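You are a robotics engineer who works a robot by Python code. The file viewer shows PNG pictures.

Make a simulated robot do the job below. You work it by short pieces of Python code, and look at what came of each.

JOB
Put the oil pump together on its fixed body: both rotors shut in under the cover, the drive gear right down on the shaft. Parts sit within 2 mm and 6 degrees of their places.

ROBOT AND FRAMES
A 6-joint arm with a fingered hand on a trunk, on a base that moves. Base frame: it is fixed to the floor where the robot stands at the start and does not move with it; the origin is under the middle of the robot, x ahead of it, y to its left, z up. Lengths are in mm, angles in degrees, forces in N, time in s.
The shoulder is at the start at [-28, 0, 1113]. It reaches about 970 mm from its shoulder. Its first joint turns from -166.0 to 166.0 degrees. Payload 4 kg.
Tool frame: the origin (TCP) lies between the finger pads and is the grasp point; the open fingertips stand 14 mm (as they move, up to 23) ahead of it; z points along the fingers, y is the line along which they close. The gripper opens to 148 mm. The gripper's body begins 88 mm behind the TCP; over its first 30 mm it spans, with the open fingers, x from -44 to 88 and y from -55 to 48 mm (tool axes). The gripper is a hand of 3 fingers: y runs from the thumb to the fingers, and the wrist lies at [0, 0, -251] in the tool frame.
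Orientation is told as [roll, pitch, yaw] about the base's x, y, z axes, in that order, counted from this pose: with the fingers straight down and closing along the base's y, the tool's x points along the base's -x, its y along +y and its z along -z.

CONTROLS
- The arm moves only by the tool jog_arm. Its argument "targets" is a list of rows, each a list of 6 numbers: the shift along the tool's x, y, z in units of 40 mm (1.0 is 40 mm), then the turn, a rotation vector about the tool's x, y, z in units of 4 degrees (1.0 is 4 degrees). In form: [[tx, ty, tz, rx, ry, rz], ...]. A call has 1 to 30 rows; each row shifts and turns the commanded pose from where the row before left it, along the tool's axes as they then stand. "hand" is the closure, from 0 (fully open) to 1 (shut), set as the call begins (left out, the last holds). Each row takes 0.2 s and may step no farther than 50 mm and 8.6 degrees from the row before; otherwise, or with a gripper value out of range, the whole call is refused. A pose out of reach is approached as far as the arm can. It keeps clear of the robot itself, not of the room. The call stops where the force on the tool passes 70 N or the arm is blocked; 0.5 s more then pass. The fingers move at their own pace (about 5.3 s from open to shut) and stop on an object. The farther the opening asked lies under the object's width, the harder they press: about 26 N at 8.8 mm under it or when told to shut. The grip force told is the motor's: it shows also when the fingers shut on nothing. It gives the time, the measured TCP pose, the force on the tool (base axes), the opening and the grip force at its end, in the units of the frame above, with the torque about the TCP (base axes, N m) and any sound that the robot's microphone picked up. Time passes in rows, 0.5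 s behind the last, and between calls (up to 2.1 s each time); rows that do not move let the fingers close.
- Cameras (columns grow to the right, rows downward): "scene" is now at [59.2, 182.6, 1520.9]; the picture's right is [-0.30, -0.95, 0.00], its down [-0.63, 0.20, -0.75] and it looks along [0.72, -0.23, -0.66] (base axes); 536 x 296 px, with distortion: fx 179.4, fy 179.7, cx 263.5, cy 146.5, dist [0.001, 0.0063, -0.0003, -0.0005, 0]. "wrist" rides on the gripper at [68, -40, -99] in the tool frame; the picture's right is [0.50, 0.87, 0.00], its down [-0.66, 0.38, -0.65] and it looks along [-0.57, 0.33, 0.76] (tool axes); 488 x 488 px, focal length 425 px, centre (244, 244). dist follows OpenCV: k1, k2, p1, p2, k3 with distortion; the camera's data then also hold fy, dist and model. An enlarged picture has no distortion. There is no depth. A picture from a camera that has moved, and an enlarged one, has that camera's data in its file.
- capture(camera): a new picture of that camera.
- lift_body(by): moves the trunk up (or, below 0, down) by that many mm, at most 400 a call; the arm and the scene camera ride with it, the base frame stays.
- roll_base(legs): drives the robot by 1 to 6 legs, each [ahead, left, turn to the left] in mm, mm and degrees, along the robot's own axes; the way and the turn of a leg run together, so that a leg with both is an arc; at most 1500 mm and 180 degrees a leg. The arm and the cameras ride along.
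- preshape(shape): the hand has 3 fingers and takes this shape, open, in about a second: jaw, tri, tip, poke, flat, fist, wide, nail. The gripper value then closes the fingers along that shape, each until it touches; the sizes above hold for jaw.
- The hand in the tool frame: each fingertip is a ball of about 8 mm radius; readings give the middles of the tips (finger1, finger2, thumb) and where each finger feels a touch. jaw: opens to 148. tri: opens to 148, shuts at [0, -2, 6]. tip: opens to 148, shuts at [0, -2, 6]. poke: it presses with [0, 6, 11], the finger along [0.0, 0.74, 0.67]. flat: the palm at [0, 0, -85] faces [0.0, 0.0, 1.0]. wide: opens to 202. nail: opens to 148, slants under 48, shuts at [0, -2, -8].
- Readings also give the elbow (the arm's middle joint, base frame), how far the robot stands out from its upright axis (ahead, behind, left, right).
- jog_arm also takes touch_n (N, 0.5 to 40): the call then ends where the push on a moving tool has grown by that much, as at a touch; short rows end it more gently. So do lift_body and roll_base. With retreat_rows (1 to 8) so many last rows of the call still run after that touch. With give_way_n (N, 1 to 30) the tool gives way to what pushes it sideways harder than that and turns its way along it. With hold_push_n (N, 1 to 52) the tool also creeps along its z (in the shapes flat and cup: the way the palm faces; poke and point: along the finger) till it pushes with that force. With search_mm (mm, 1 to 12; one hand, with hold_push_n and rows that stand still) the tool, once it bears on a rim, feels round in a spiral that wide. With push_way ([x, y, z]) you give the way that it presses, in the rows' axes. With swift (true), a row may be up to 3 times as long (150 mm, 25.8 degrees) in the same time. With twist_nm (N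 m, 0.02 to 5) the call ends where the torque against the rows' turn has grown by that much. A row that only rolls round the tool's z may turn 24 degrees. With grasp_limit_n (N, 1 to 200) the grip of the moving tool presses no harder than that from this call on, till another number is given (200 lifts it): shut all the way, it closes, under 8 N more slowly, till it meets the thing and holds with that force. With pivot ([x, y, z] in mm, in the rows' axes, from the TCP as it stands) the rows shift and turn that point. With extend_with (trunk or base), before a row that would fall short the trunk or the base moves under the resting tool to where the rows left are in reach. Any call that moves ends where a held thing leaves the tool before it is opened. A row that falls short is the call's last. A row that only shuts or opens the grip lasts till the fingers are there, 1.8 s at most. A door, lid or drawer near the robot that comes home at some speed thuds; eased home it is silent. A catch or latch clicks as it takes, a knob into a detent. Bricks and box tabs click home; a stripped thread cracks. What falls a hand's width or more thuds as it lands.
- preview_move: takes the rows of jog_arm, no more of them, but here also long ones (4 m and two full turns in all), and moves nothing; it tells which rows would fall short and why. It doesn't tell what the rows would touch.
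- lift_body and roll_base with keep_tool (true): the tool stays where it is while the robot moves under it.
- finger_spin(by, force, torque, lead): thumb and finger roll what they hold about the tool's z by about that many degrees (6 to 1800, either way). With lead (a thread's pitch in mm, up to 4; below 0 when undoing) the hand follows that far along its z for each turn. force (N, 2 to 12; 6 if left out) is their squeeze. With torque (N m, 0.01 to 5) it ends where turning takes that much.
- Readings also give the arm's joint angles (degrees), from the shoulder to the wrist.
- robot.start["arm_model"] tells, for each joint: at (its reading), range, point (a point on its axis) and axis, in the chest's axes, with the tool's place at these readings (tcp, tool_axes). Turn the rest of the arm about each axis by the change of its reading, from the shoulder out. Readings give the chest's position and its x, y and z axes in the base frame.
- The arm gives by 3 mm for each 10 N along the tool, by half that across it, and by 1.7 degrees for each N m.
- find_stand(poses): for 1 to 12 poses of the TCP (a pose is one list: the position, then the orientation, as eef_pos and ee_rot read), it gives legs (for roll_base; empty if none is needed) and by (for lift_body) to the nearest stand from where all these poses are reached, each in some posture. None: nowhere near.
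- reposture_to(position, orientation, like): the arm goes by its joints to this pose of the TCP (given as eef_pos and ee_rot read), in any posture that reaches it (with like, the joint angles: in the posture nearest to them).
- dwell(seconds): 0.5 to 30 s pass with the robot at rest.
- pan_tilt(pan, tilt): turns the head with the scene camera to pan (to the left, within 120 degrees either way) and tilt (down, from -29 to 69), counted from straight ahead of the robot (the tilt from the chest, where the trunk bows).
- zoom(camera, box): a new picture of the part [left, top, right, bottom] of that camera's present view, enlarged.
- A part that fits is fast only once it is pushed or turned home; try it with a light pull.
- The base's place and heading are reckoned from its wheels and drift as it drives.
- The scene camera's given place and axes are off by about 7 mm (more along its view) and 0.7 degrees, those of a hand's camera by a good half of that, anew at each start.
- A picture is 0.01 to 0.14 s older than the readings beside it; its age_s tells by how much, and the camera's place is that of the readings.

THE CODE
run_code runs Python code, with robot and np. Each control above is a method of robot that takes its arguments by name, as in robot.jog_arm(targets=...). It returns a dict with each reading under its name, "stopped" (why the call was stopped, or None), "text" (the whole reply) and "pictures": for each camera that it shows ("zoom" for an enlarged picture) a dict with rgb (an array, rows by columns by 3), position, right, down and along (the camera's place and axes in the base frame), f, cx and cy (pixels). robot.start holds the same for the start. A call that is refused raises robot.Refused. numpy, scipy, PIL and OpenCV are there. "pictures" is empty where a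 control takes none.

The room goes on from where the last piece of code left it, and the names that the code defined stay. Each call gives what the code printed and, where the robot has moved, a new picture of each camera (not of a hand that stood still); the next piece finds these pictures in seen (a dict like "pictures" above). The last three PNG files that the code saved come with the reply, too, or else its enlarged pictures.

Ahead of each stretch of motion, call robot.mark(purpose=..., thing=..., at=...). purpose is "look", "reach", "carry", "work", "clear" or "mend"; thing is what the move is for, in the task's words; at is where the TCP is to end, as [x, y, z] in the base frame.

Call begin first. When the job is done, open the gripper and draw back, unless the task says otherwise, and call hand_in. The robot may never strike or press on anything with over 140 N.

Request:
begin()

```text
The code runs in /workdir/runs/start0.
time: 0.0
eef_pos: [189.6, -386.1, 1183.4]
ee_rot: [0.0, 0.0, 0.0]
contact_force: [1.2, -0.9, 0.3]
torque: [0.01, -0.01, 0.0]
grip_width: 148.0
finger_force: 0.1
shape: jaw
fingertips: [[71.2, 41.4, 5.4], [-71.1, 40.7, 5.6], [0.5, -81.4, 5.7]]
joint angles: [66.3, 5.7, 0.0, 93.8, 7.7, 77.3, -157.8]
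elbow: [57.0, -70.4, 1472.5]
trunk travel left (down, up): [-264.0, 53.0]
robot x, y, heading: [3.5, -0.7, -0.1]
stands out: [273.0, 285.0, 356.0, 478.0]
chest position: [-57.7, -0.4, 1116.6]
chest axes: [[0.9897, 0.0, -0.1433], [0.0, 1.0, 0.0], [0.1433, 0.0, 0.9897]]
head pan, tilt: [-17.6, 41.1]
at 0 s; pictures: scene, wrist
```

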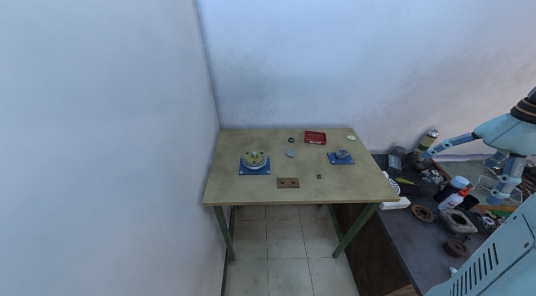

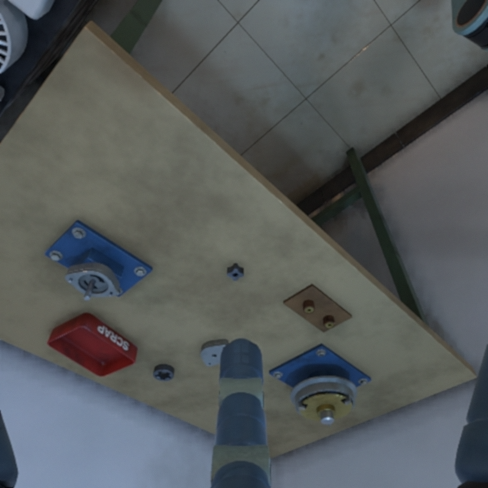

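```python
print(robot.start.keys())
print(robot.start['text'])
print(robot.start['arm_model'])
for k,p in robot.start['pictures'].items():
    print(k,{a:b for a,b in p.items() if a!='rgb'})
r=robot.zoom(camera='scene',box=[200,110,400,220])
print(r['text'])
r=robot.zoom(camera='scene',box=[230,135,310,195])
r=robot.zoom(camera='scene',box=[290,125,370,185])
```

```text
dict_keys(['stopped', 'text', 'time', 'eef_pos', 'ee_rot', 'contact_force', 'torque', 'grip_width', 'finger_force', 'shape', 'fingertips', 'joint angles', 'elbow', 'trunk travel left (down, up)', 'robot x, y, heading', 'stands out', 'chest position', 'chest axes', 'head pan, tilt', 'pictures', 'arm_model'])
time: 0.0
eef_pos: [189.6, -386.1, 1183.4]
ee_rot: [0.0, 0.0, 0.0]
contact_force: [1.2, -0.9, 0.3]
torque: [0.01, -0.01, 0.0]
grip_width: 148.0
finger_force: 0.1
shape: jaw
fingertips: [[71.2, 41.4, 5.4], [-71.1, 40.7, 5.6], [0.5, -81.4, 5.7]]
joint angles: [66.3, 5.7, 0.0, 93.8, 7.7, 77.3, -157.8]
elbow: [57.0, -70.4, 1472.5]
trunk travel left (down, up): [-264.0, 53.0]
robot x, y, heading: [3.5, -0.7, -0.1]
stands out: [273.0, 285.0, 356.0, 478.0]
chest position: [-57.7, -0.4, 1116.6]
chest axes: [[0.9897, 0.0, -0.1433], [0.0, 1.0, 0.0], [0.1433, 0.0, 0.9897]]
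head pan, tilt: [-17.6, 41.1]
{'at': [66.33, 5.7, 0.0, 93.8, 7.73, 77.28, -157.82], 'range': [[-164.0, 164.0], [-84.0, 118.0], [0.0, 0.0], [2.0, 147.0], [-164.0, 164.0], [-115.0, 115.0], [-172.0, 172.0]], 'point': [[30.0, 0.0, -167.5], [30.0, 0.0, 0.0], [34.5, -10.2, 111.8], [60.1, -68.7, 368.8], [106.4, -174.4, 388.0], [199.5, -386.6, 349.2], [209.5, -386.6, 279.9]], 'axis': [[0.0, 0.0, -1.0], [0.9158, 0.4015, 0.0], [0.0, 0.0, 0.0], [0.9158, 0.4015, 0.0], [0.396, -0.9033, -0.1651], [0.9164, 0.3776, 0.1326], [0.1433, -0.0001, -0.9897]], 'slides': [False, False, False, False, False, False, False], 'tcp': [235.4, -386.7, 101.1], 'tool_axes': [[-0.9897, -0.0001, -0.1433], [-0.0001, 1.0, -0.0002], [0.1433, -0.0001, -0.9897]]}
scene {'position': array([  59.2,  182.6, 1520.9]), 'right': array([-0.3032, -0.9529,  0.    ]), 'down': array([-0.6259,  0.1991, -0.7541]), 'along': array([ 0.7186, -0.2286, -0.6568]), 'f': 179.4, 'cx': 263.5, 'cy': 146.5, 'fy': 179.7, 'dist': array([ 0.001 ,  0.0063, -0.0003, -0.0005,  0.    ]), 'model': 'radial', 'age_s': 0.034}
wrist {'position': array([ 121.4, -425.9, 1283. ]), 'right': array([-4.998e-01,  8.662e-01, -6.000e-04]), 'down': array([0.6555, 0.3787, 0.6533]), 'along': array([ 0.5662,  0.3262, -0.757 ]), 'f': 424.9, 'cx': 244.0, 'cy': 244.0, 'age_s': 0.052}
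2.67 times; it has an f, cx and cy of its own
at 0 s; pictures: 002_zoom.png, 003_zoom.png, 004_zoom.png
```

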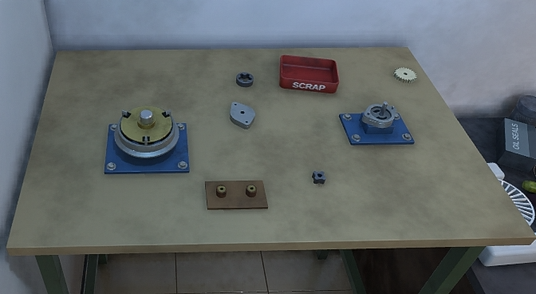

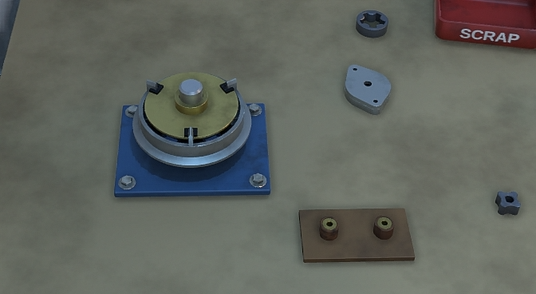

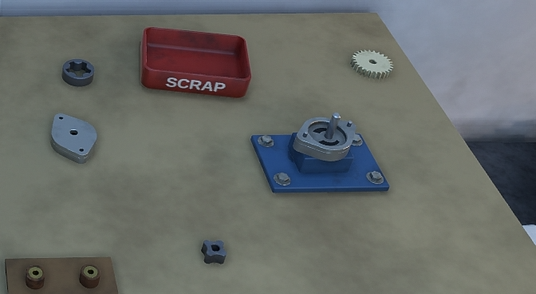

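```python
import cv2
from PIL import Image
Z={}
def zm(cam,c,half,name=None):
    if cam=='scene':
        box=[c[0]-half,c[1]-half*296/536,c[0]+half,c[1]+half*296/536]
    else:
        box=[c[0]-half,c[1]-half,c[0]+half,c[1]+half]
    r=robot.zoom(camera=cam,box=box)
    p=r['pictures']['zoom']
    if name: Z[name]=p
    return p
p=zm('wrist',(95,275),41,'w_body');print({a:b for a,b in p.items() if a!='rgb'})
p=zm('wrist',(190,365),41,'w_outer')
p=zm('wrist',(235,272),30,'w_inner')
```

```text
{'position': array([ 121.4, -425.9, 1283. ]), 'right': array([-4.998e-01,  8.662e-01, -6.000e-04]), 'down': array([0.6555, 0.3787, 0.6533]), 'along': array([ 0.5662,  0.3262, -0.757 ]), 'f': 2528.6, 'cx': 1130.7, 'cy': 59.5, 'age_s': 0.052}
at 0 s; pictures: 005_zoom.png, 006_zoom.png, 007_zoom.png
```

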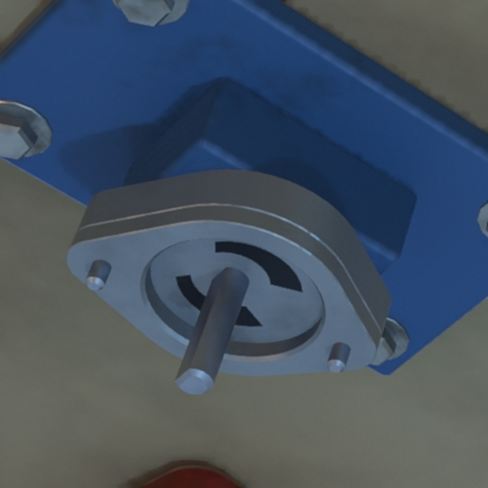

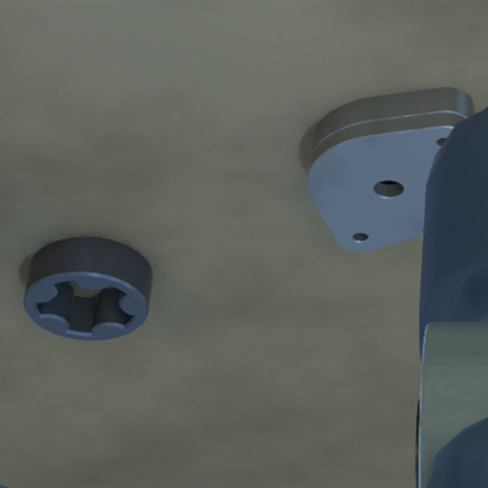

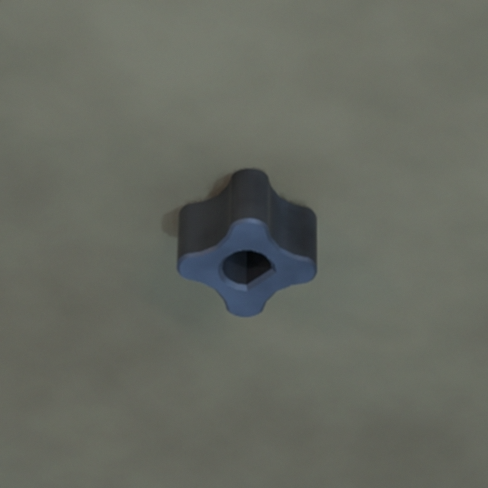

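```python
def ray(p,u,v):
    d=p['along']+p['right']*(u-p['cx'])/p['f']+p['down']*(v-p['cy'])/p.get('fy',p['f'])
    return np.array(p['position'],float),d/np.linalg.norm(d)
def onz(p,u,v,z):
    o,d=ray(p,u,v); return o+d*(z-o[2])/d[2]
def proj(p,X):
    X=np.asarray(X,float)-p['position']
    z=X@p['along']
    return np.stack([p['cx']+p['f']*(X@p['right'])/z,p['cy']+p.get('fy',p['f'])*(X@p['down'])/z],-1)
def tri(obs):
    A=np.zeros((3,3));b=np.zeros(3)
    for p,u,v in obs:
        o,d=ray(p,u,v);M=np.eye(3)-np.outer(d,d);A+=M;b+=M@o
    X=np.linalg.solve(A,b)
    res=[np.linalg.norm(np.cross(X-ray(p,u,v)[0],ray(p,u,v)[1])) for p,u,v in obs]
    return X,res
np.set_printoptions(precision=2,suppress=True,linewidth=160)
def save(p,name,scale=2,box=None):
    im=p['rgb'] if isinstance(p,dict) else p
    if box: im=im[box[1]:box[3],box[0]:box[2]]
    Image.fromarray(cv2.resize(im,None,fx=scale,fy=scale,interpolation=cv2.INTER_CUBIC)).save(name)
p=zm('scene',(340,156),22,'s_body');save(p,'a.png')
p=zm('scene',(351,138),15,'s_gear');save(p,'b.png')
p=zm('scene',(291,147),24,'s_cover');save(p,'c.png')
p=zm('scene',(319,176),15,'s_inner')
```

```text
at 0 s; pictures: a.png, b.png, c.png
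```

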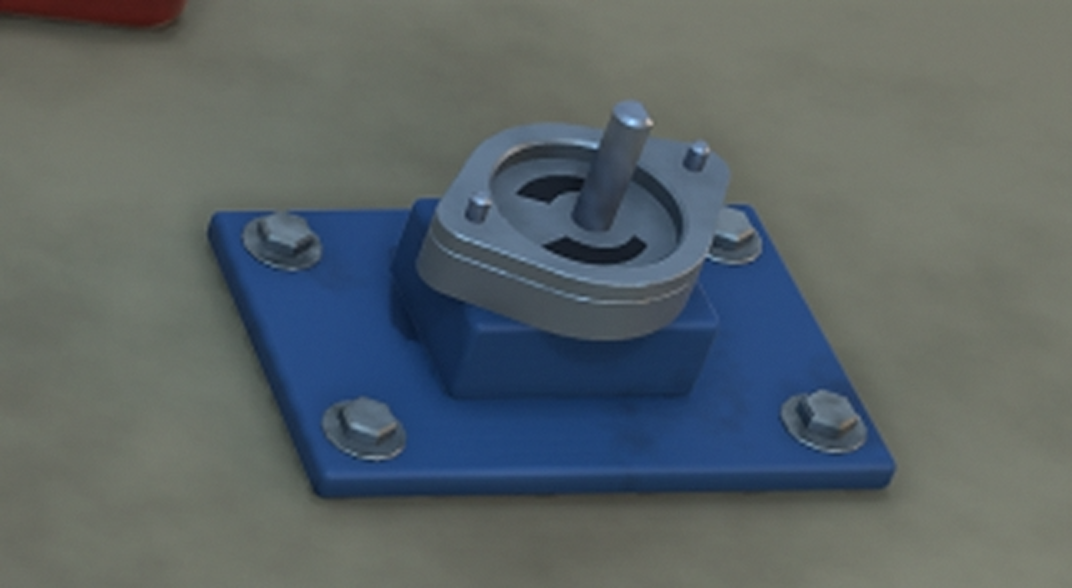

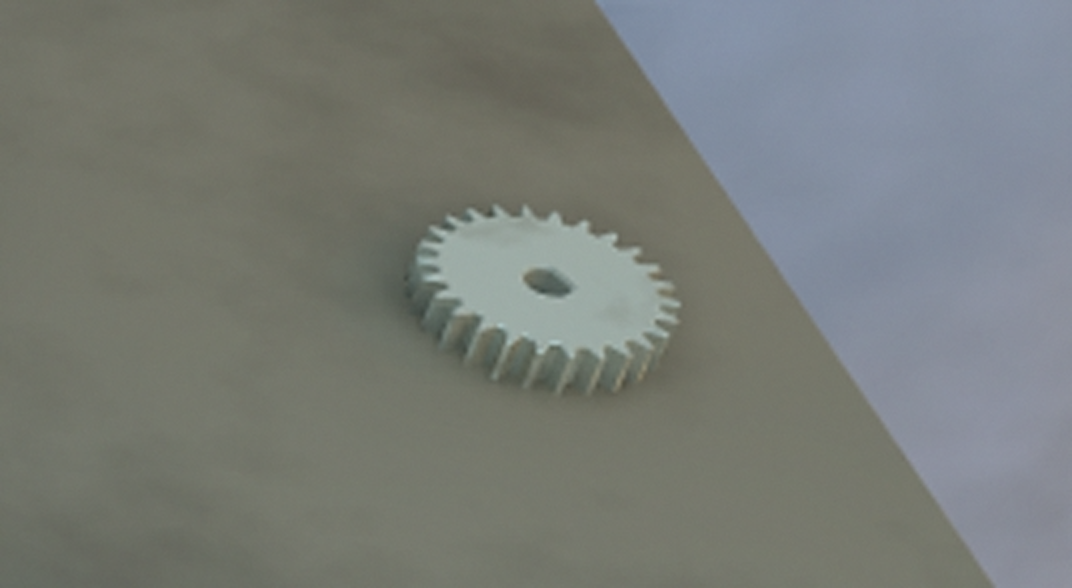

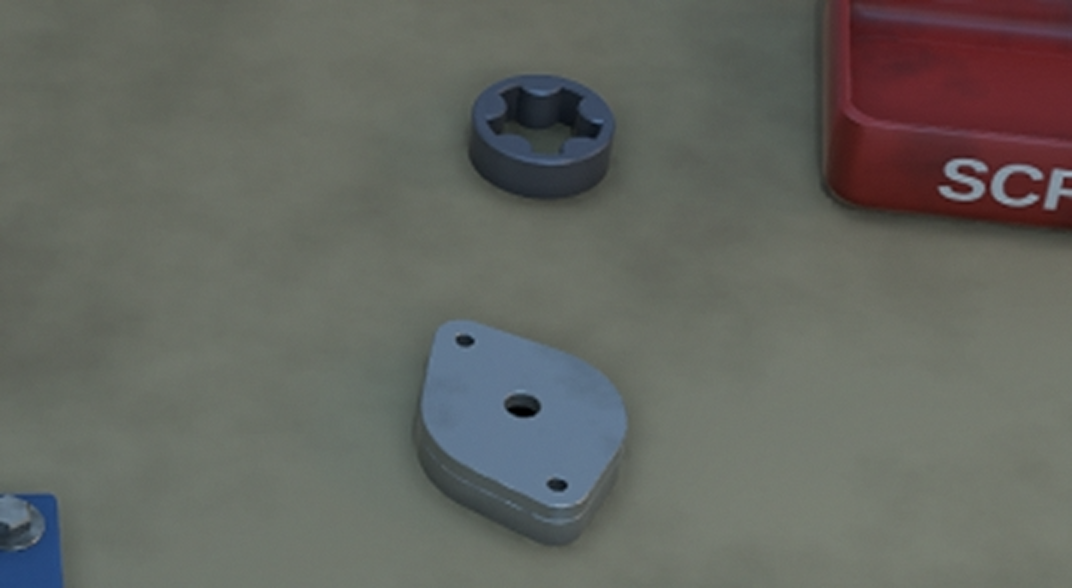

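```python
print('shaft',tri([(Z['s_body'],631/2,113/2),(Z['w_body'],195,381)]))
print('dowL',tri([(Z['s_body'],480/2,198/2),(Z['w_body'],337,366)]))
print('dowR',tri([(Z['s_body'],700/2,148/2),(Z['w_body'],95,283)]))
print('cov c',tri([(Z['s_cover'],522/2,405/2),(Z['w_outer'],388,189)]))
print('cov far',tri([(Z['s_cover'],464/2,341/2),(Z['w_outer'],360,237)]))
print('cov near',tri([(Z['s_cover'],557/2,485/2),(Z['w_outer'],444,142)]))
print('outer',tri([(Z['s_cover'],543/2,120/2),(Z['w_outer'],85,306)]))
save(Z['s_inner'],'a.png')
S=robot.start['pictures']['scene'];W=robot.start['pictures']['wrist']
print('table corner near right',tri([(S,400,199),(W,87,25)]))
print('table corner near left',tri([(S,202,203),(W,477,376)]))
```

```text
shaft (array([ 569.  , -397.96,  926.14]), [np.float64(3.5897805740362356), np.float64(3.5897805740362427)])
dowL (array([ 572.47, -370.65,  906.89]), [np.float64(3.7176374860339663), np.float64(3.7176374860339827)])
dowR (array([ 572.21, -423.97,  907.  ]), [np.float64(3.276808539593995), np.float64(3.2768085395938646)])
cov c (array([ 680.15, -165.08,  867.21]), [np.float64(5.534765224832556), np.float64(5.534765224832513)])
cov far (array([ 705.79, -161.01,  866.99]), [np.float64(5.614351615158756), np.float64(5.614351615158659)])
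cov near (array([ 652.5 , -161.82,  867.03]), [np.float64(5.396751364404973), np.float64(5.396751364404781)])
outer (array([ 780.31, -215.6 ,  866.27]), [np.float64(5.57405876280437), np.float64(5.574058762804383)])
table corner near right (array([ 288.83, -501.13,  849.79]), [np.float64(3.5630865996972103), np.float64(3.563086599697285)])
table corner near left (array([521.95, 303.88, 846.49]), [np.float64(7.707832392963209), np.float64(7.70783239296329)])
at 0 s; pictures: a.png
```

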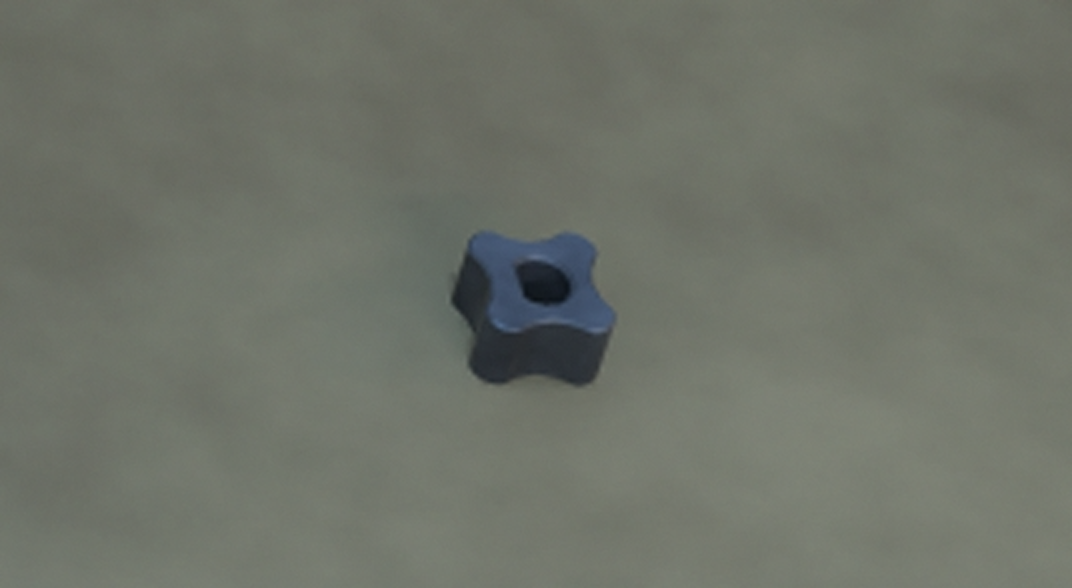

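```python
def rect(p,c,z,half=40,s=10,grid=10):
    n=int(2*half*s)
    xs=c[0]+(np.arange(n)-n/2)/s; ys=c[1]-(np.arange(n)-n/2)/s
    X,Y=np.meshgrid(xs,ys)
    uv=proj(p,np.stack([X,Y,np.full_like(X,z)],-1)).astype(np.float32)
    im=cv2.remap(p['rgb'],uv[...,0],uv[...,1],cv2.INTER_CUBIC)
    im=im.astype(np.float32); lo,hi=np.percentile(im,0.3),np.percentile(im,99.8)
    im=np.clip((im-lo)/(hi-lo)*255,0,255).astype(np.uint8).copy()
    if grid:
        for gx in np.arange(np.ceil(xs[0]/grid)*grid,xs[-1],grid):
            u=int(round((gx-c[0])*s+n/2)); cv2.putText(im,'%g'%gx,(u-12,n-4),0,0.35,(255,255,0),1)
            for gy in np.arange(np.ceil(ys[-1]/grid)*grid,ys[0],grid):
                v=int(round(-(gy-c[1])*s+n/2)); cv2.drawMarker(im,(u,v),(255,255,0),cv2.MARKER_CROSS,5,1)
                cv2.putText(im,'%g'%gy,(2,v+3),0,0.35,(255,255,0),1)
    return im
def sv(im,name): Image.fromarray(im).save(name)
print('inner',tri([(Z['s_inner'],543/2,281/2),(Z['w_inner'],246,268)]))
print('gear',onz(Z['s_gear'],548/2,282/2,860))
a=rect(Z['w_body'],(574,-398),900,40,9); b=rect(Z['s_body'],(570,-398),900,40,9)
sv(np.hstack([a,b]),'a.png')
ci=onz(Z['w_inner'],246,268,865);co=onz(Z['w_outer'],85,306,865);cs=onz(Z['w_body'],195,381,926)
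sv(np.hstack([rect(Z['w_inner'],ci,865,20,12),rect(Z['w_outer'],co,865,20,12),rect(Z['w_body'],cs,926,10,24,5)]),'b.png')
poses=[[510,-235,860,0,0,-60],[780,-215,860,0,0,-60],[680,-165,860,0,0,-60],[690,-530,860,0,0,-60],[570,-398,900,0,0,-60],[570,-398,980,0,0,-60],[780,-215,960,0,0,-60],[690,-530,960,0,0,-60]]
r=robot.find_stand(poses=poses);print(r['text'])
```

```text
inner (array([ 493.01, -228.36,  867.17]), [np.float64(4.333625455889702), np.float64(4.3336254558895915)])
gear [ 700.09 -569.46  860.  ]
legs: [[300.0, -150.0, 0.0]]
by: -100.0
at 0 s; pictures: scene, wrist, a.png, b.png
```

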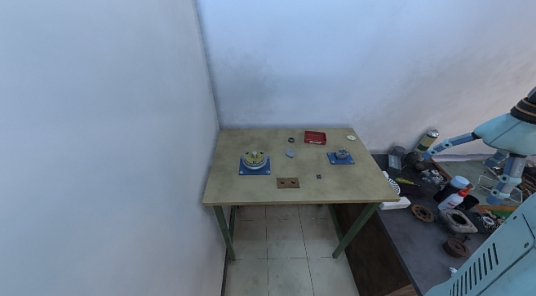

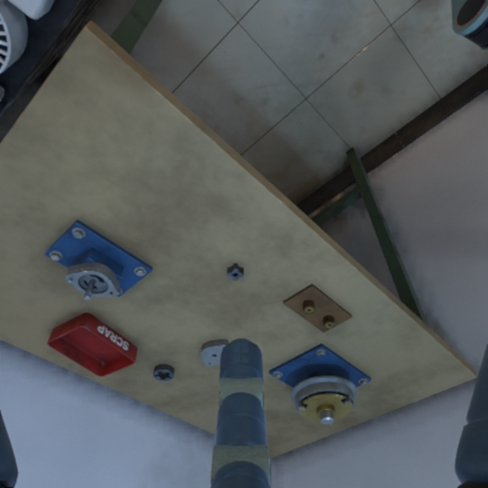

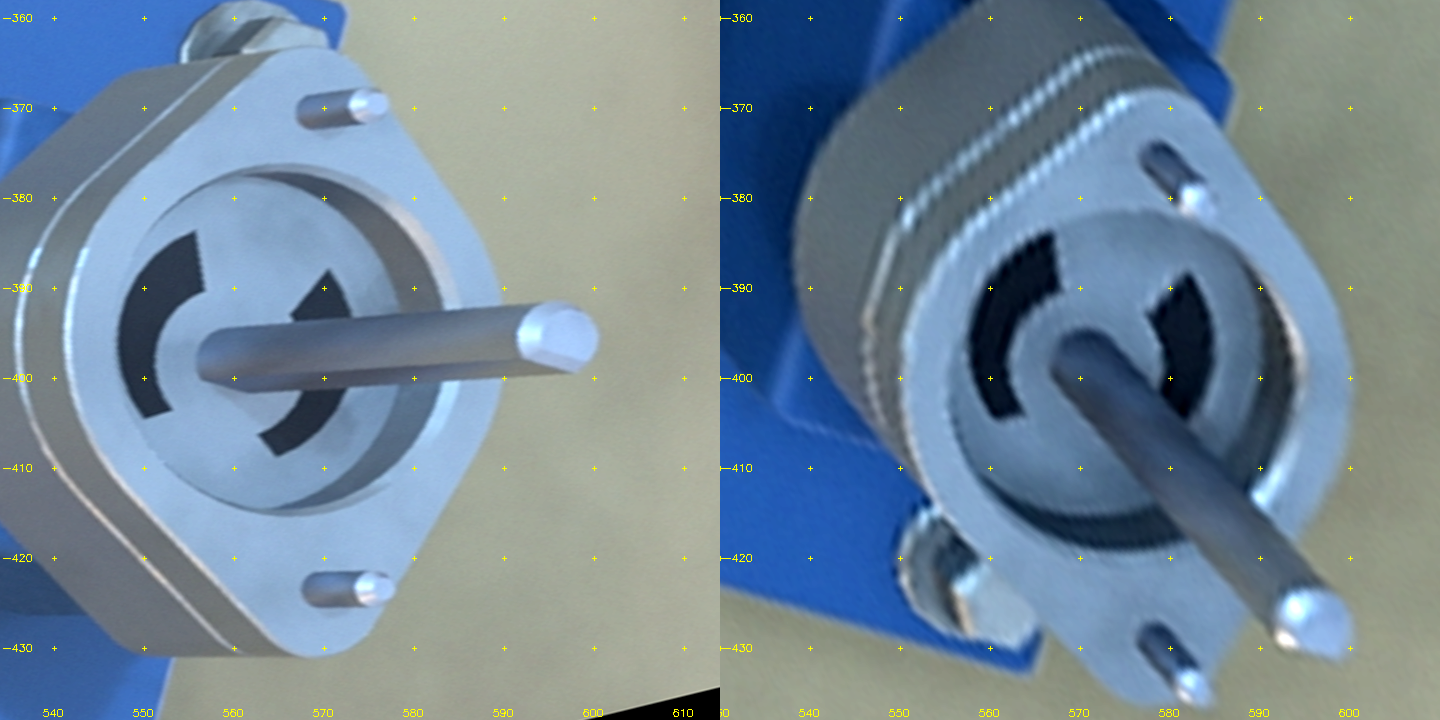

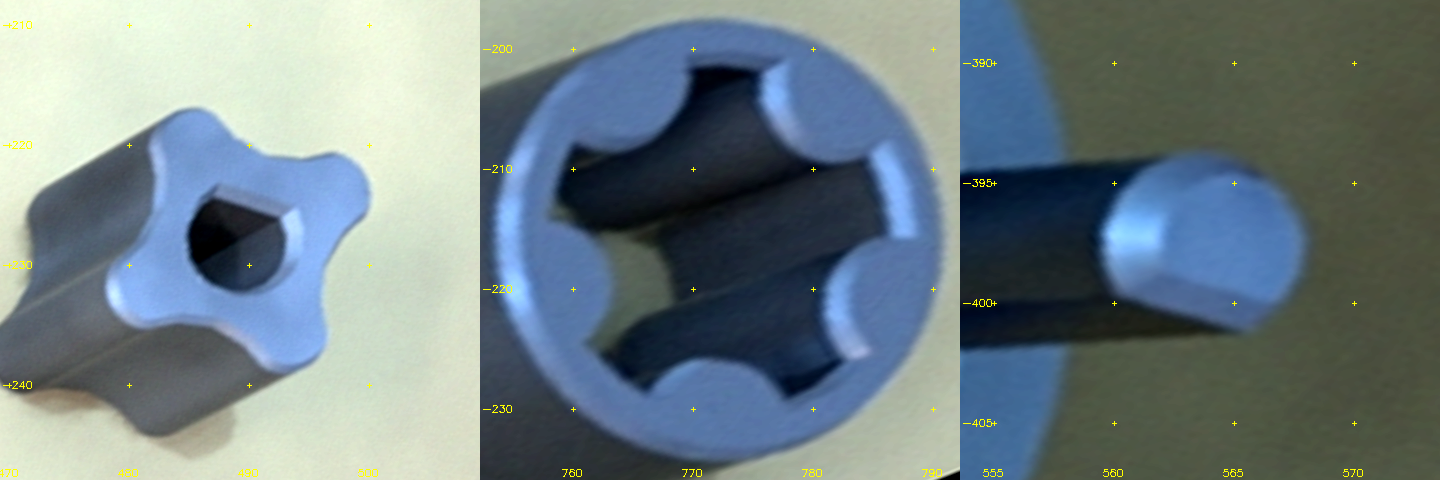

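```python
robot.mark(purpose='look',thing='room for the base at the table',at=[189.6,-386.1,1183.4])
r=robot.pan_tilt(pan=-35,tilt=66)
print(r['text'])
p=robot.capture(camera='scene')['pictures']['scene'];print({a:b for a,b in p.items() if a!='rgb'})
Z['s_down']=p
save(p,'a.png',2.5)
```

```text
time: 1.3
eef_pos: [189.6, -386.1, 1183.4]
ee_rot: [0.0, 0.0, 0.0]
contact_force: [0.2, -0.7, -0.3]
torque: [0.03, 0.0, -0.04]
grip_width: 148.0
finger_force: 0.0
shape: jaw
fingertips: [[71.2, 41.4, 5.4], [-71.1, 40.7, 5.6], [0.5, -81.4, 5.7]]
joint angles: [66.3, 5.7, 0.0, 93.8, 7.7, 77.3, -157.8]
elbow: [57.0, -70.4, 1472.5]
trunk travel left (down, up): [-264.0, 53.0]
robot x, y, heading: [3.5, -0.7, -0.1]
stands out: [273.0, 285.0, 345.0, 478.0]
chest position: [-57.7, -0.4, 1116.6]
chest axes: [[0.9897, 0.0, -0.1433], [0.0, 1.0, 0.0], [0.1433, 0.0, 0.9897]]
head pan, tilt: [-35.0, 66.1]
{'position': array([  24.4,  174. , 1486.9]), 'right': array([-0.57, -0.82,  0.  ]), 'down': array([-0.75,  0.52, -0.41]), 'along': array([ 0.33, -0.23, -0.91]), 'f': 179.4, 'cx': 263.5, 'cy': 146.5, 'fy': 179.7, 'dist': array([ 0.  ,  0.01, -0.  , -0.  ,  0.  ]), 'model': 'radial', 'age_s': 0.024}
at 1 s; pictures: scene, wrist, a.png
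```

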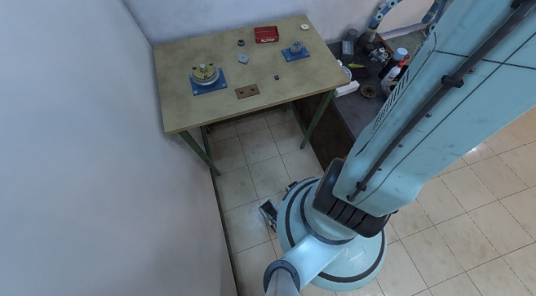

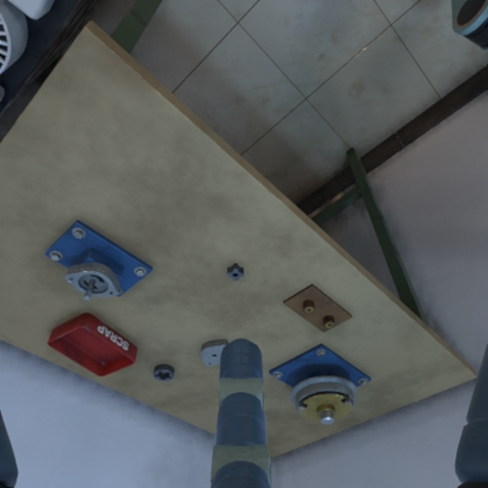

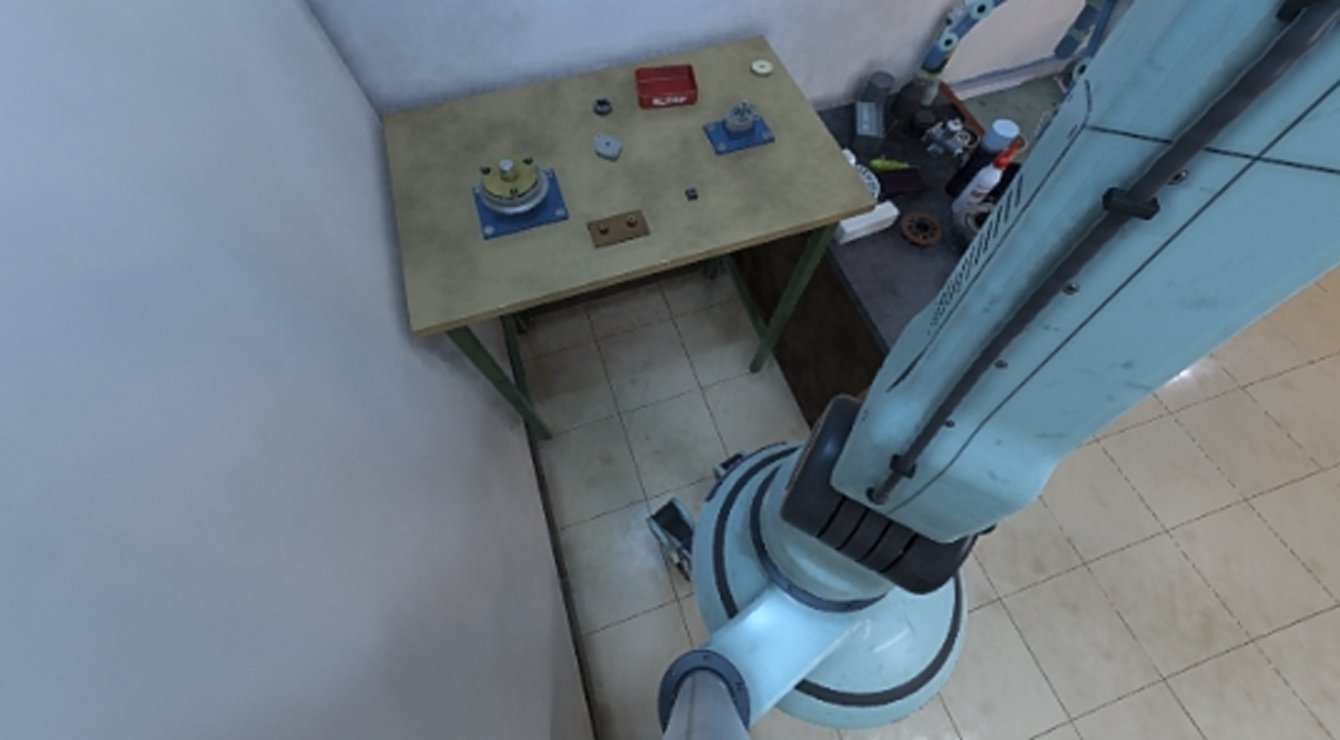

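```python
p=Z['s_down']
def tb(X): # table frame: inward, left from near right corner
    d=np.array(X[:2])-[289,-501]; return np.array([d@[0.961,-0.278],d@[0.278,0.961]])
for n,(u,v,z) in dict(legL=(545,437,0),legR=(755,370,0),wheel=(650,520,100),wheel2=(675,498,100),wheel3=(690,580,100),b1=(770,350,0),b2=(810,425,0),wall=(560,600,0),f=(725,460,300),f2=(725,460,600),f3=(725,460,800)).items():
    X=onz(p,u/2.5,v/2.5,z);print(n,X,tb(X))
for z in (800,850,900,950):
    P=np.array([onz(p,u/2.5,v/2.5,z) for u,v in [(693,560),(720,475),(780,442),(967,610),(940,695),(865,727),(705,620)]])
    A=np.c_[2*P[:,:2],np.ones(len(P))];s=np.linalg.lstsq(A,(P[:,:2]**2).sum(1),rcond=None)[0]
    print(z,s[:2],np.sqrt(s[2]+s[0]**2+s[1]**2))
print(tb([0,0]),tb([300,-150]))
for n,X in dict(inner=(490,-228),outer=(775,-215),cover=(675,-165),gear=(695,-565),pump=(566,-397)).items(): print(n,tb(X))
```

```text
legL [571.27 261.77   0.  ] [ 59.21 811.49]
legR [ 352.95 -480.74    0.  ] [55.83 37.25]
wheel [139.04 125.06 100.  ] [-318.16  559.96]
wheel2 [147.54  28.34 100.  ] [-283.1   469.37]
wheel3 [-55.97 123.68 100.  ] [-505.17  504.41]
b1 [ 382.93 -577.76    0.  ] [111.61 -47.65]
b2 [  86.98 -502.87    0.  ] [-193.62  -57.96]
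wall [115.34 465.56   0.  ] [-435.59  880.58]
f [ 132.66 -116.17  300.  ] [-257.22  326.36]
f2 [105.3  -42.83 600.  ] [-303.91  389.23]
f3 [ 87.06   6.07 800.  ] [-335.03  431.15]
800 [-111.77  -19.31] 187.10226299452276
850 [-101.86   -5.23] 173.48293973098194
900 [-91.95   8.84] 159.86361646744126
950 [-82.04  22.91] 146.24429320390064
[-417.01  401.12] [-87.01 340.37]
inner [117.27 318.23]
outer [387.54 409.95]
cover [277.54 430.2 ]
gear [407.96  51.36]
pump [237.28 176.95]
at 1 s; pictures: none, as the robot has not moved
```

```python
from scipy.spatial.transform import Rotation as Ro
from scipy.optimize import least_squares
sh=np.array([185,-235])
P={'inner':[490,-228,860,27],'innerH':[490,-228,980,27],'pump':[566,-397,900,-153],'pumpH':[566,-397,980,-153],'outer':[775,-215,860,-120],'outerH':[775,-215,960,-120],'cover':[675,-165,860,-60],'gear':[695,-565,855,-120],'gearH':[695,-565,960,-120]}
for n,v in P.items():
    r=robot.find_stand(poses=[[v[0]-sh[0],v[1]-sh[1],v[2],0,0,v[3]]]);print(n,r['text'].replace('\n',' '))
p=zm('scene',(400,30),55);save(p,'a.png')
```

```text
inner legs: [] by: 0.0
innerH legs: [] by: 0.0
pump legs: [] by: 0.0
pumpH legs: [] by: 0.0
outer legs: [[75.0, 0.0, 0.0]] by: 0.0
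outerH legs: [[75.0, 0.0, 0.0]] by: 0.0
cover legs: [] by: 0.0
gear legs: [[75.0, 0.0, 0.0]] by: 0.0
gearH legs: [[75.0, 0.0, 0.0]] by: 0.0
Traceback (most recent call last):
  File "code8", line 8, in <module>
    p=zm('scene',(400,30),55);save(p,'a.png')
  File "code2", line 10, in zm
    r=robot.zoom(camera=cam,box=box)
Refused: -0.3731343283582085 is not a number from 0 to 296
at 1 s; pictures: scene, wrist
```

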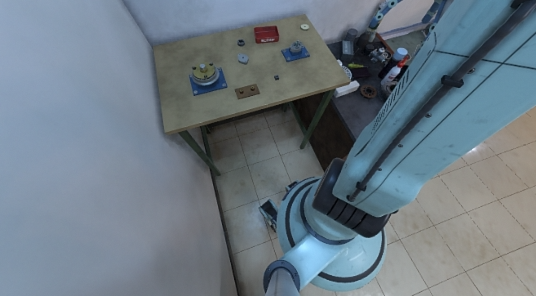

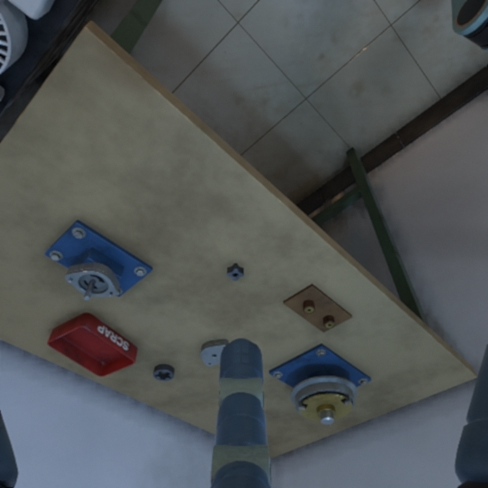

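```python
R0=np.diag([-1.,1,-1])
def Rof(rpy): return Ro.from_euler('xyz',rpy,degrees=True).as_matrix()@R0
def row_between(p0,Ra,p1,Rb):
    return list(Ra.T@(np.array(p1)-p0)/40)+list(np.degrees(Ro.from_matrix(Ra.T@Rb).as_rotvec())/4)
p0=np.array(robot.start['eef_pos']);Ra=Rof(robot.start['ee_rot'])
for d in (560,590,620,650,680,700):
    r=robot.preview_move(targets=[row_between(p0,Ra,[-28+d,0,860],Rof([0,0,-90]))]);print(d,r['text'])
```

```text
560 every row is in reach
fingertips at the last pose, as now bent (base frame): [[573.0, 70.0, 854.0], [574.0, -72.0, 854.0], [451.0, -1.0, 854.0]]
590 every row is in reach
fingertips at the last pose, as now bent (base frame): [[603.0, 70.0, 854.0], [604.0, -72.0, 854.0], [481.0, -1.0, 854.0]]
620 every row is in reach
fingertips at the last pose, as now bent (base frame): [[633.0, 70.0, 854.0], [634.0, -72.0, 854.0], [511.0, -1.0, 854.0]]
650 every row is in reach
fingertips at the last pose, as now bent (base frame): [[663.0, 70.0, 854.0], [664.0, -72.0, 854.0], [541.0, -1.0, 854.0]]
680 every row is in reach
fingertips at the last pose, as now bent (base frame): [[693.0, 70.0, 854.0], [694.0, -72.0, 854.0], [571.0, -1.0, 854.0]]
700 every row is in reach
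fingertips at the last pose, as now bent (base frame): [[713.0, 70.0, 854.0], [714.0, -72.0, 854.0], [591.0, -1.0, 854.0]]
at 1 s; pictures: scene, wrist
```

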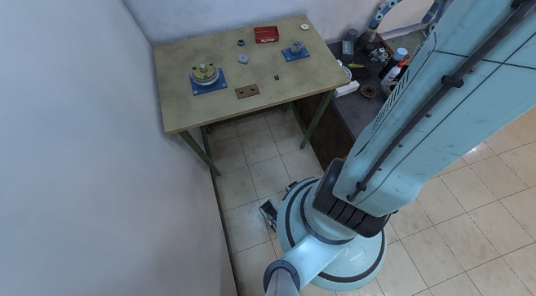

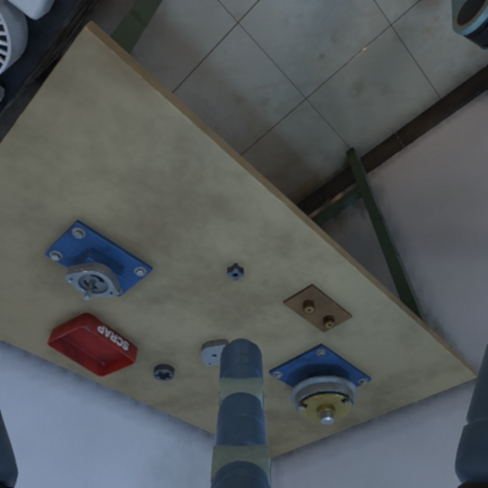

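```python
robot.mark(purpose='reach',thing='inner rotor',at=[385,-621,1183])
r=robot.roll_base(legs=[[195,-235,0]])
print(r['text'])
last=r
```

```text
time: 3.8
eef_pos: [390.2, -624.0, 1182.9]
ee_rot: [0.2, 0.1, 0.4]
contact_force: [0.5, -0.3, 0.4]
torque: [0.04, 0.02, 0.02]
grip_width: 148.0
finger_force: 0.1
shape: jaw
fingertips: [[71.2, 41.4, 5.4], [-71.1, 40.7, 5.6], [0.5, -81.4, 5.7]]
joint angles: [66.3, 5.7, 0.0, 93.8, 7.7, 77.3, -157.8]
elbow: [250.5, -305.8, 1476.6]
trunk travel left (down, up): [-264.0, 53.0]
robot x, y, heading: [195.4, -237.0, 0.4]
stands out: [274.0, 285.0, 343.0, 479.0]
chest position: [139.5, -238.3, 1117.8]
chest axes: [[0.9895, 0.0087, -0.1441], [-0.0086, 1.0, 0.0013], [0.1442, 0.0, 0.9896]]
head pan, tilt: [-35.0, 66.1]
at 4 s; pictures: scene, wrist
```

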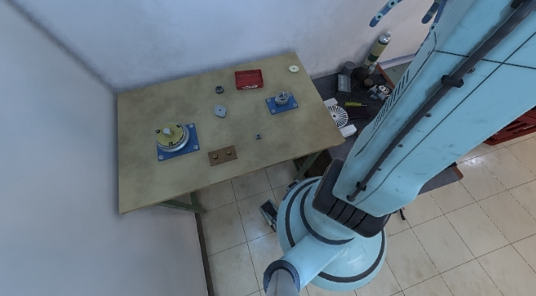

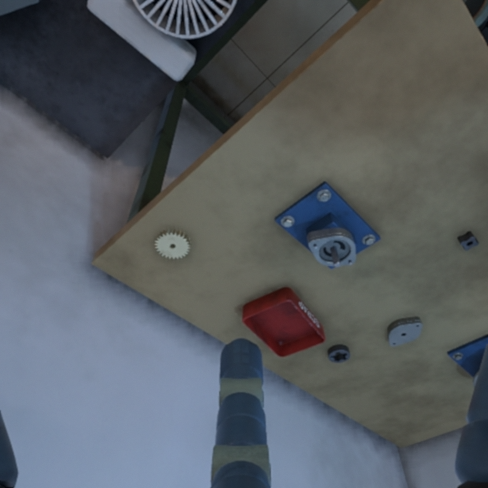

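```python
def zm(cam,c,half,name=None):
    Wd,Hd=(536,296) if cam=='scene' else (488,488)
    hx,hy=half,half*Hd/Wd
    cx=min(max(c[0],hx),Wd-hx);cy=min(max(c[1],hy),Hd-hy)
    r=robot.zoom(camera=cam,box=[float(max(0,cx-hx)),float(max(0,cy-hy)),float(min(Wd,cx+hx)),float(min(Hd,cy+hy))])
    p=dict(r['pictures']['zoom']);p['cam']=cam
    p['eef']=np.array(last['eef_pos'],float);p['rot']=np.array(last['ee_rot'],float);p['tips']=np.array(last['fingertips'])
    if name: Z[name]=p
    return p
def info(p): return {a:(np.round(b,4).tolist() if isinstance(b,np.ndarray) else b) for a,b in p.items() if a!='rgb'}
for n,c in dict(body=(332,249),gear=(172,245),outer=(339,353),cover=(404,332),inner=(468,241)).items():
    zm('wrist',c,36,'w1_'+n)
for n,c in dict(body=(282,100),gear=(294,68),outer=(219,90),cover=(220,110),inner=(258,136)).items():
    zm('scene',c,22,'s1_'+n)
print(info(Z['w1_body']));print(info(Z['w1_inner']));print(info(Z['s1_body']))
def up(im,s=2): return cv2.resize(im,None,fx=s,fy=s,interpolation=cv2.INTER_CUBIC)
sv(np.vstack([np.hstack([Z['w1_'+n]['rgb'] for n in ('body','gear','outer')]),np.hstack([Z['w1_'+n]['rgb'] for n in ('cover','inner','inner')])]),'a.png')
sv(np.vstack([np.hstack([Z['s1_'+n]['rgb'][:290] for n in ('body','gear','outer')]),np.hstack([Z['s1_'+n]['rgb'][:290] for n in ('cover','inner','inner')])]),'b.png')
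```

```text
{'position': [322.3, -664.1, 1282.3], 'right': [-0.5079, 0.8614, 0.0032], 'down': [0.6533, 0.3827, 0.6532], 'along': [0.5615, 0.3339, -0.7571], 'f': 2879.8, 'cx': -352.4, 'cy': 210.1, 'age_s': 0.039, 'cam': 'wrist', 'eef': [390.2, -624.0, 1182.9], 'rot': [0.2, 0.1, 0.4], 'tips': [[71.2, 41.4, 5.4], [-71.1, 40.7, 5.6], [0.5, -81.4, 5.7]]}
{'position': [322.3, -664.1, 1282.3], 'right': [-0.5079, 0.8614, 0.0032], 'down': [0.6533, 0.3827, 0.6532], 'along': [0.5615, 0.3339, -0.7571], 'f': 2879.8, 'cx': -1165.8, 'cy': 264.3, 'age_s': 0.039, 'cam': 'wrist', 'eef': [390.2, -624.0, 1182.9], 'rot': [0.2, 0.1, 0.4], 'tips': [[71.2, 41.4, 5.4], [-71.1, 40.7, 5.6], [0.5, -81.4, 5.7]]}
{'position': [220.1, -64.3, 1487.1], 'right': [-0.5668, -0.8239, -0.0006], 'down': [-0.7536, 0.5187, -0.4038], 'along': [0.333, -0.2284, -0.9148], 'f': 2176.6, 'cx': 43.5, 'cy': 709.5, 'age_s': 0.021, 'cam': 'scene', 'eef': [390.2, -624.0, 1182.9], 'rot': [0.2, 0.1, 0.4], 'tips': [[71.2, 41.4, 5.4], [-71.1, 40.7, 5.6], [0.5, -81.4, 5.7]]}
at 4 s; pictures: a.png, b.png
```

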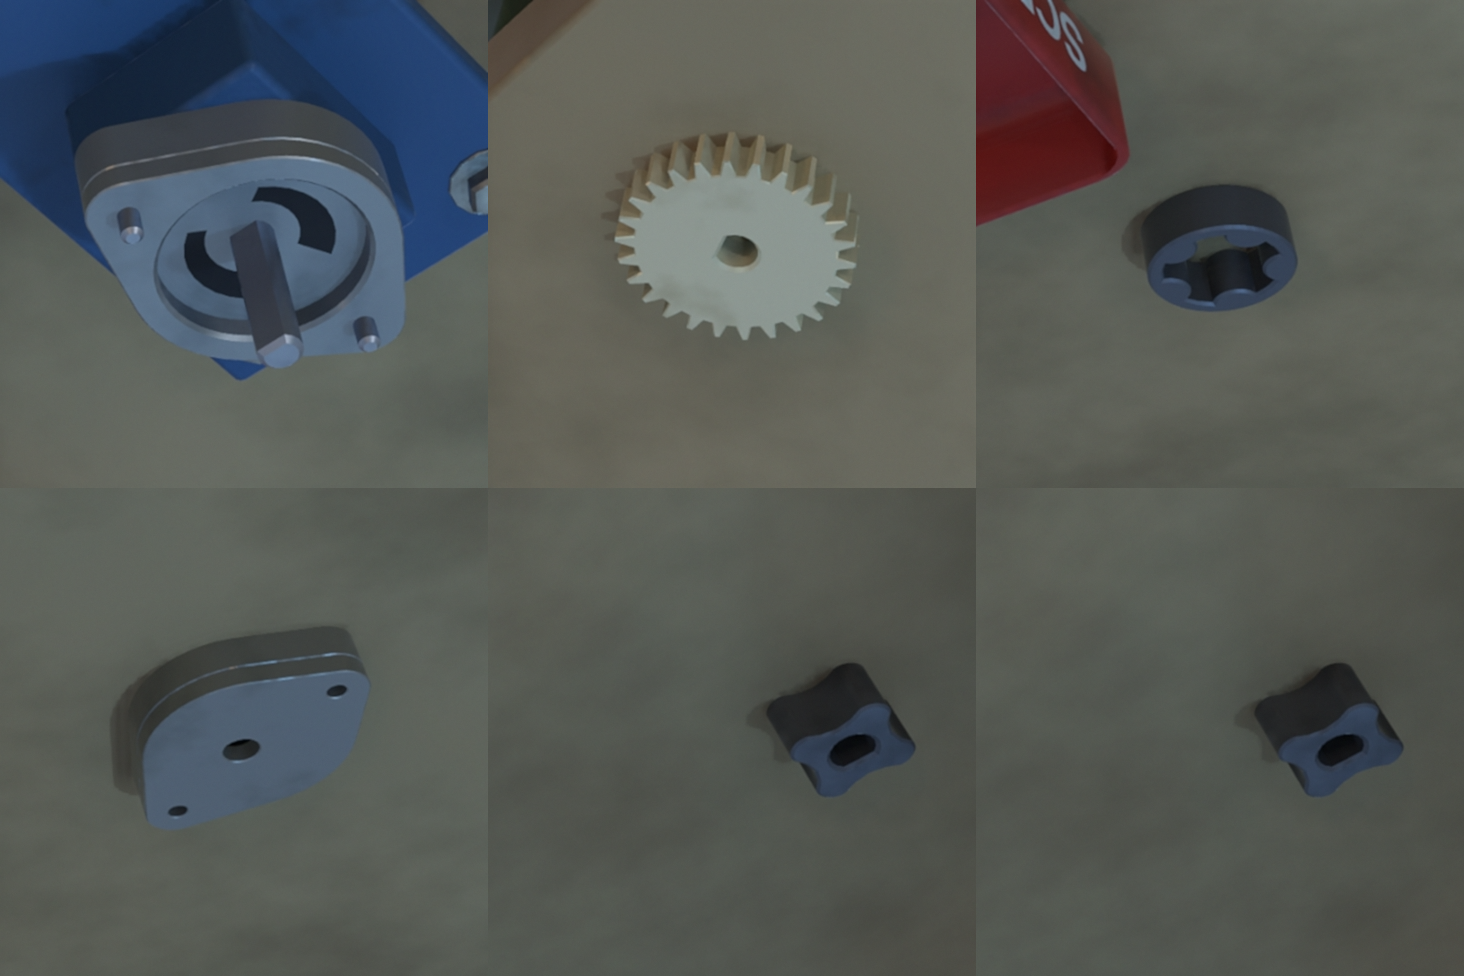

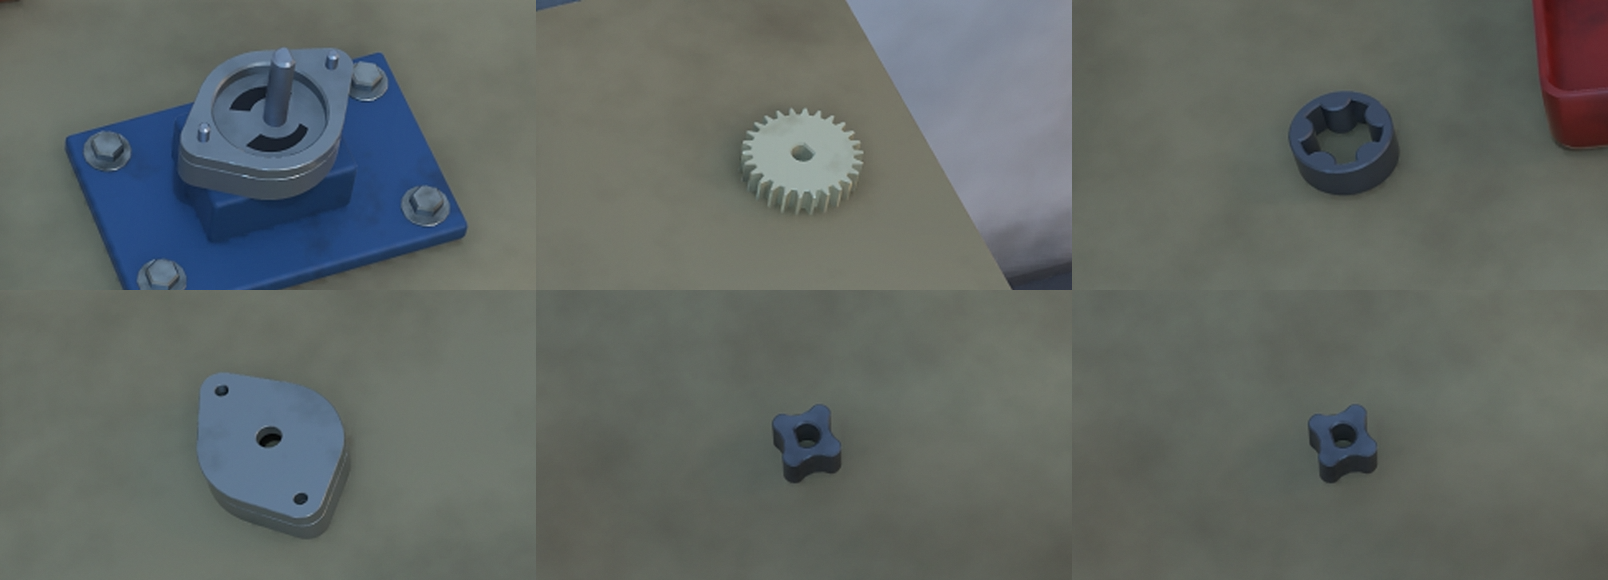

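```python
from math import comb
YAW=[0.4]
def cur():
    y=last['ee_rot'][2]; y=y+360*round((YAW[0]-y)/360)
    return np.array(last['eef_pos'],float),np.array([last['ee_rot'][0],last['ee_rot'][1],y])
def plan(ctrl,yaw=None,rp=(0,0),vmax=45,wmax=8.2,nmin=2,yawspan=(0,1)):
    p0,e0=cur()
    if yaw is None: yaw=e0[2]
    if rp is None: rp=e0[:2]
    C=np.array([p0]+[list(c) for c in ctrl],float);m=len(C)-1
    t=np.linspace(0,1,801)
    B=sum(comb(m,i)*((1-t)**(m-i)*t**i)[:,None]*C[i] for i in range(m+1))
    L=np.r_[0,np.cumsum(np.linalg.norm(np.diff(B,axis=0),axis=1))]
    f=L/L[-1] if L[-1]>1e-6 else t
    g=np.clip((f-yawspan[0])/(yawspan[1]-yawspan[0]),0,1)
    E=e0+g[:,None]*(np.array([rp[0],rp[1],yaw])-e0)
    cost=np.r_[0,np.cumsum(np.maximum(np.diff(L)/vmax,np.linalg.norm(np.diff(E,axis=0),axis=1)/wmax)+1e-12)]
    n=max(nmin,int(np.ceil(cost[-1])))
    while True:
        v=np.minimum(1,np.minimum(np.arange(1,n+1),np.arange(n,0,-1))/2.5)
        if v.sum()>=cost[-1]: break
        n+=1
    s=np.cumsum(v)/v.sum()*cost[-1]
    rows=[];pa,Ra=p0,Rof(e0)
    for si in s:
        pb=np.array([np.interp(si,cost,B[:,k]) for k in range(3)]);Rb=Rof([np.interp(si,cost,E[:,k]) for k in range(3)])
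        rows.append([float(x) for x in row_between(pa,Ra,pb,Rb)]);pa,Ra=pb,Rb
    return rows,yaw
def show(r,full=False):
    if full: print(r['text']);return
    skip=('elbow','trunk travel','stands out','chest axes','head pan','shape')
    print(' | '.join(l for l in r['text'].split('\n') if not l.startswith(skip)), '| stopped:',r['stopped'])
def jog(rows,**kw):
    global last
    r=robot.jog_arm(targets=rows,**kw);last=r;show(r);return r
def go(ctrl,yaw=None,rp=(0,0),vmax=45,wmax=8.2,nmin=2,yawspan=(0,1),pad=0,**kw):
    rows,yaw=plan(ctrl,yaw,rp,vmax,wmax,nmin,yawspan)
    rows+= [[0.]*6]*pad
    assert len(rows)<=30,len(rows)
    pv=robot.preview_move(targets=rows)['text']
    assert pv.startswith('every row'),pv
    r=jog(rows,**kw);YAW[0]=yaw;return r
def hand_for(w): return float(np.clip(1-w/148,0,1))
def look(cam,X,half_mm,name=None):
    p=robot.capture(camera=cam)['pictures'][cam]
    uv=proj(p,X);d=(np.array(X)-p['position'])@p['along']
    return zm(cam,uv,half_mm*p['f']/d,name)
robot.mark(purpose='reach',thing='inner rotor',at=[490,-228,865])
r=go([[465,-440,1030]],yaw=12,hand=hand_for(110))
p=look('wrist',[570,-397,905],42,'w2_body');save(p,'a.png')
```

```text
time: 6.4 | eef_pos: [463.1, -438.4, 1030.2] | ee_rot: [0.0, 0.1, 11.7] | contact_force: [-0.4, -0.5, 0.1] | torque: [0.0, -0.02, -0.03] | grip_width: 106.6 | finger_force: 0.0 | fingertips: [[54.3, 31.3, 6.1], [-53.5, 31.3, 6.3], [0.1, -63.3, 5.7]] | joint angles: [37.4, -1.1, 0.0, 126.0, 6.5, 48.7, -142.8] | joints allow a turn about the tool's z of: [310.0, -30.0] | robot x, y, heading: [198.2, -237.1, 0.2] | chest position: [138.0, -237.8, 1118.3] | stopped: None
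at 6 s; pictures: scene, wrist, a.png
```

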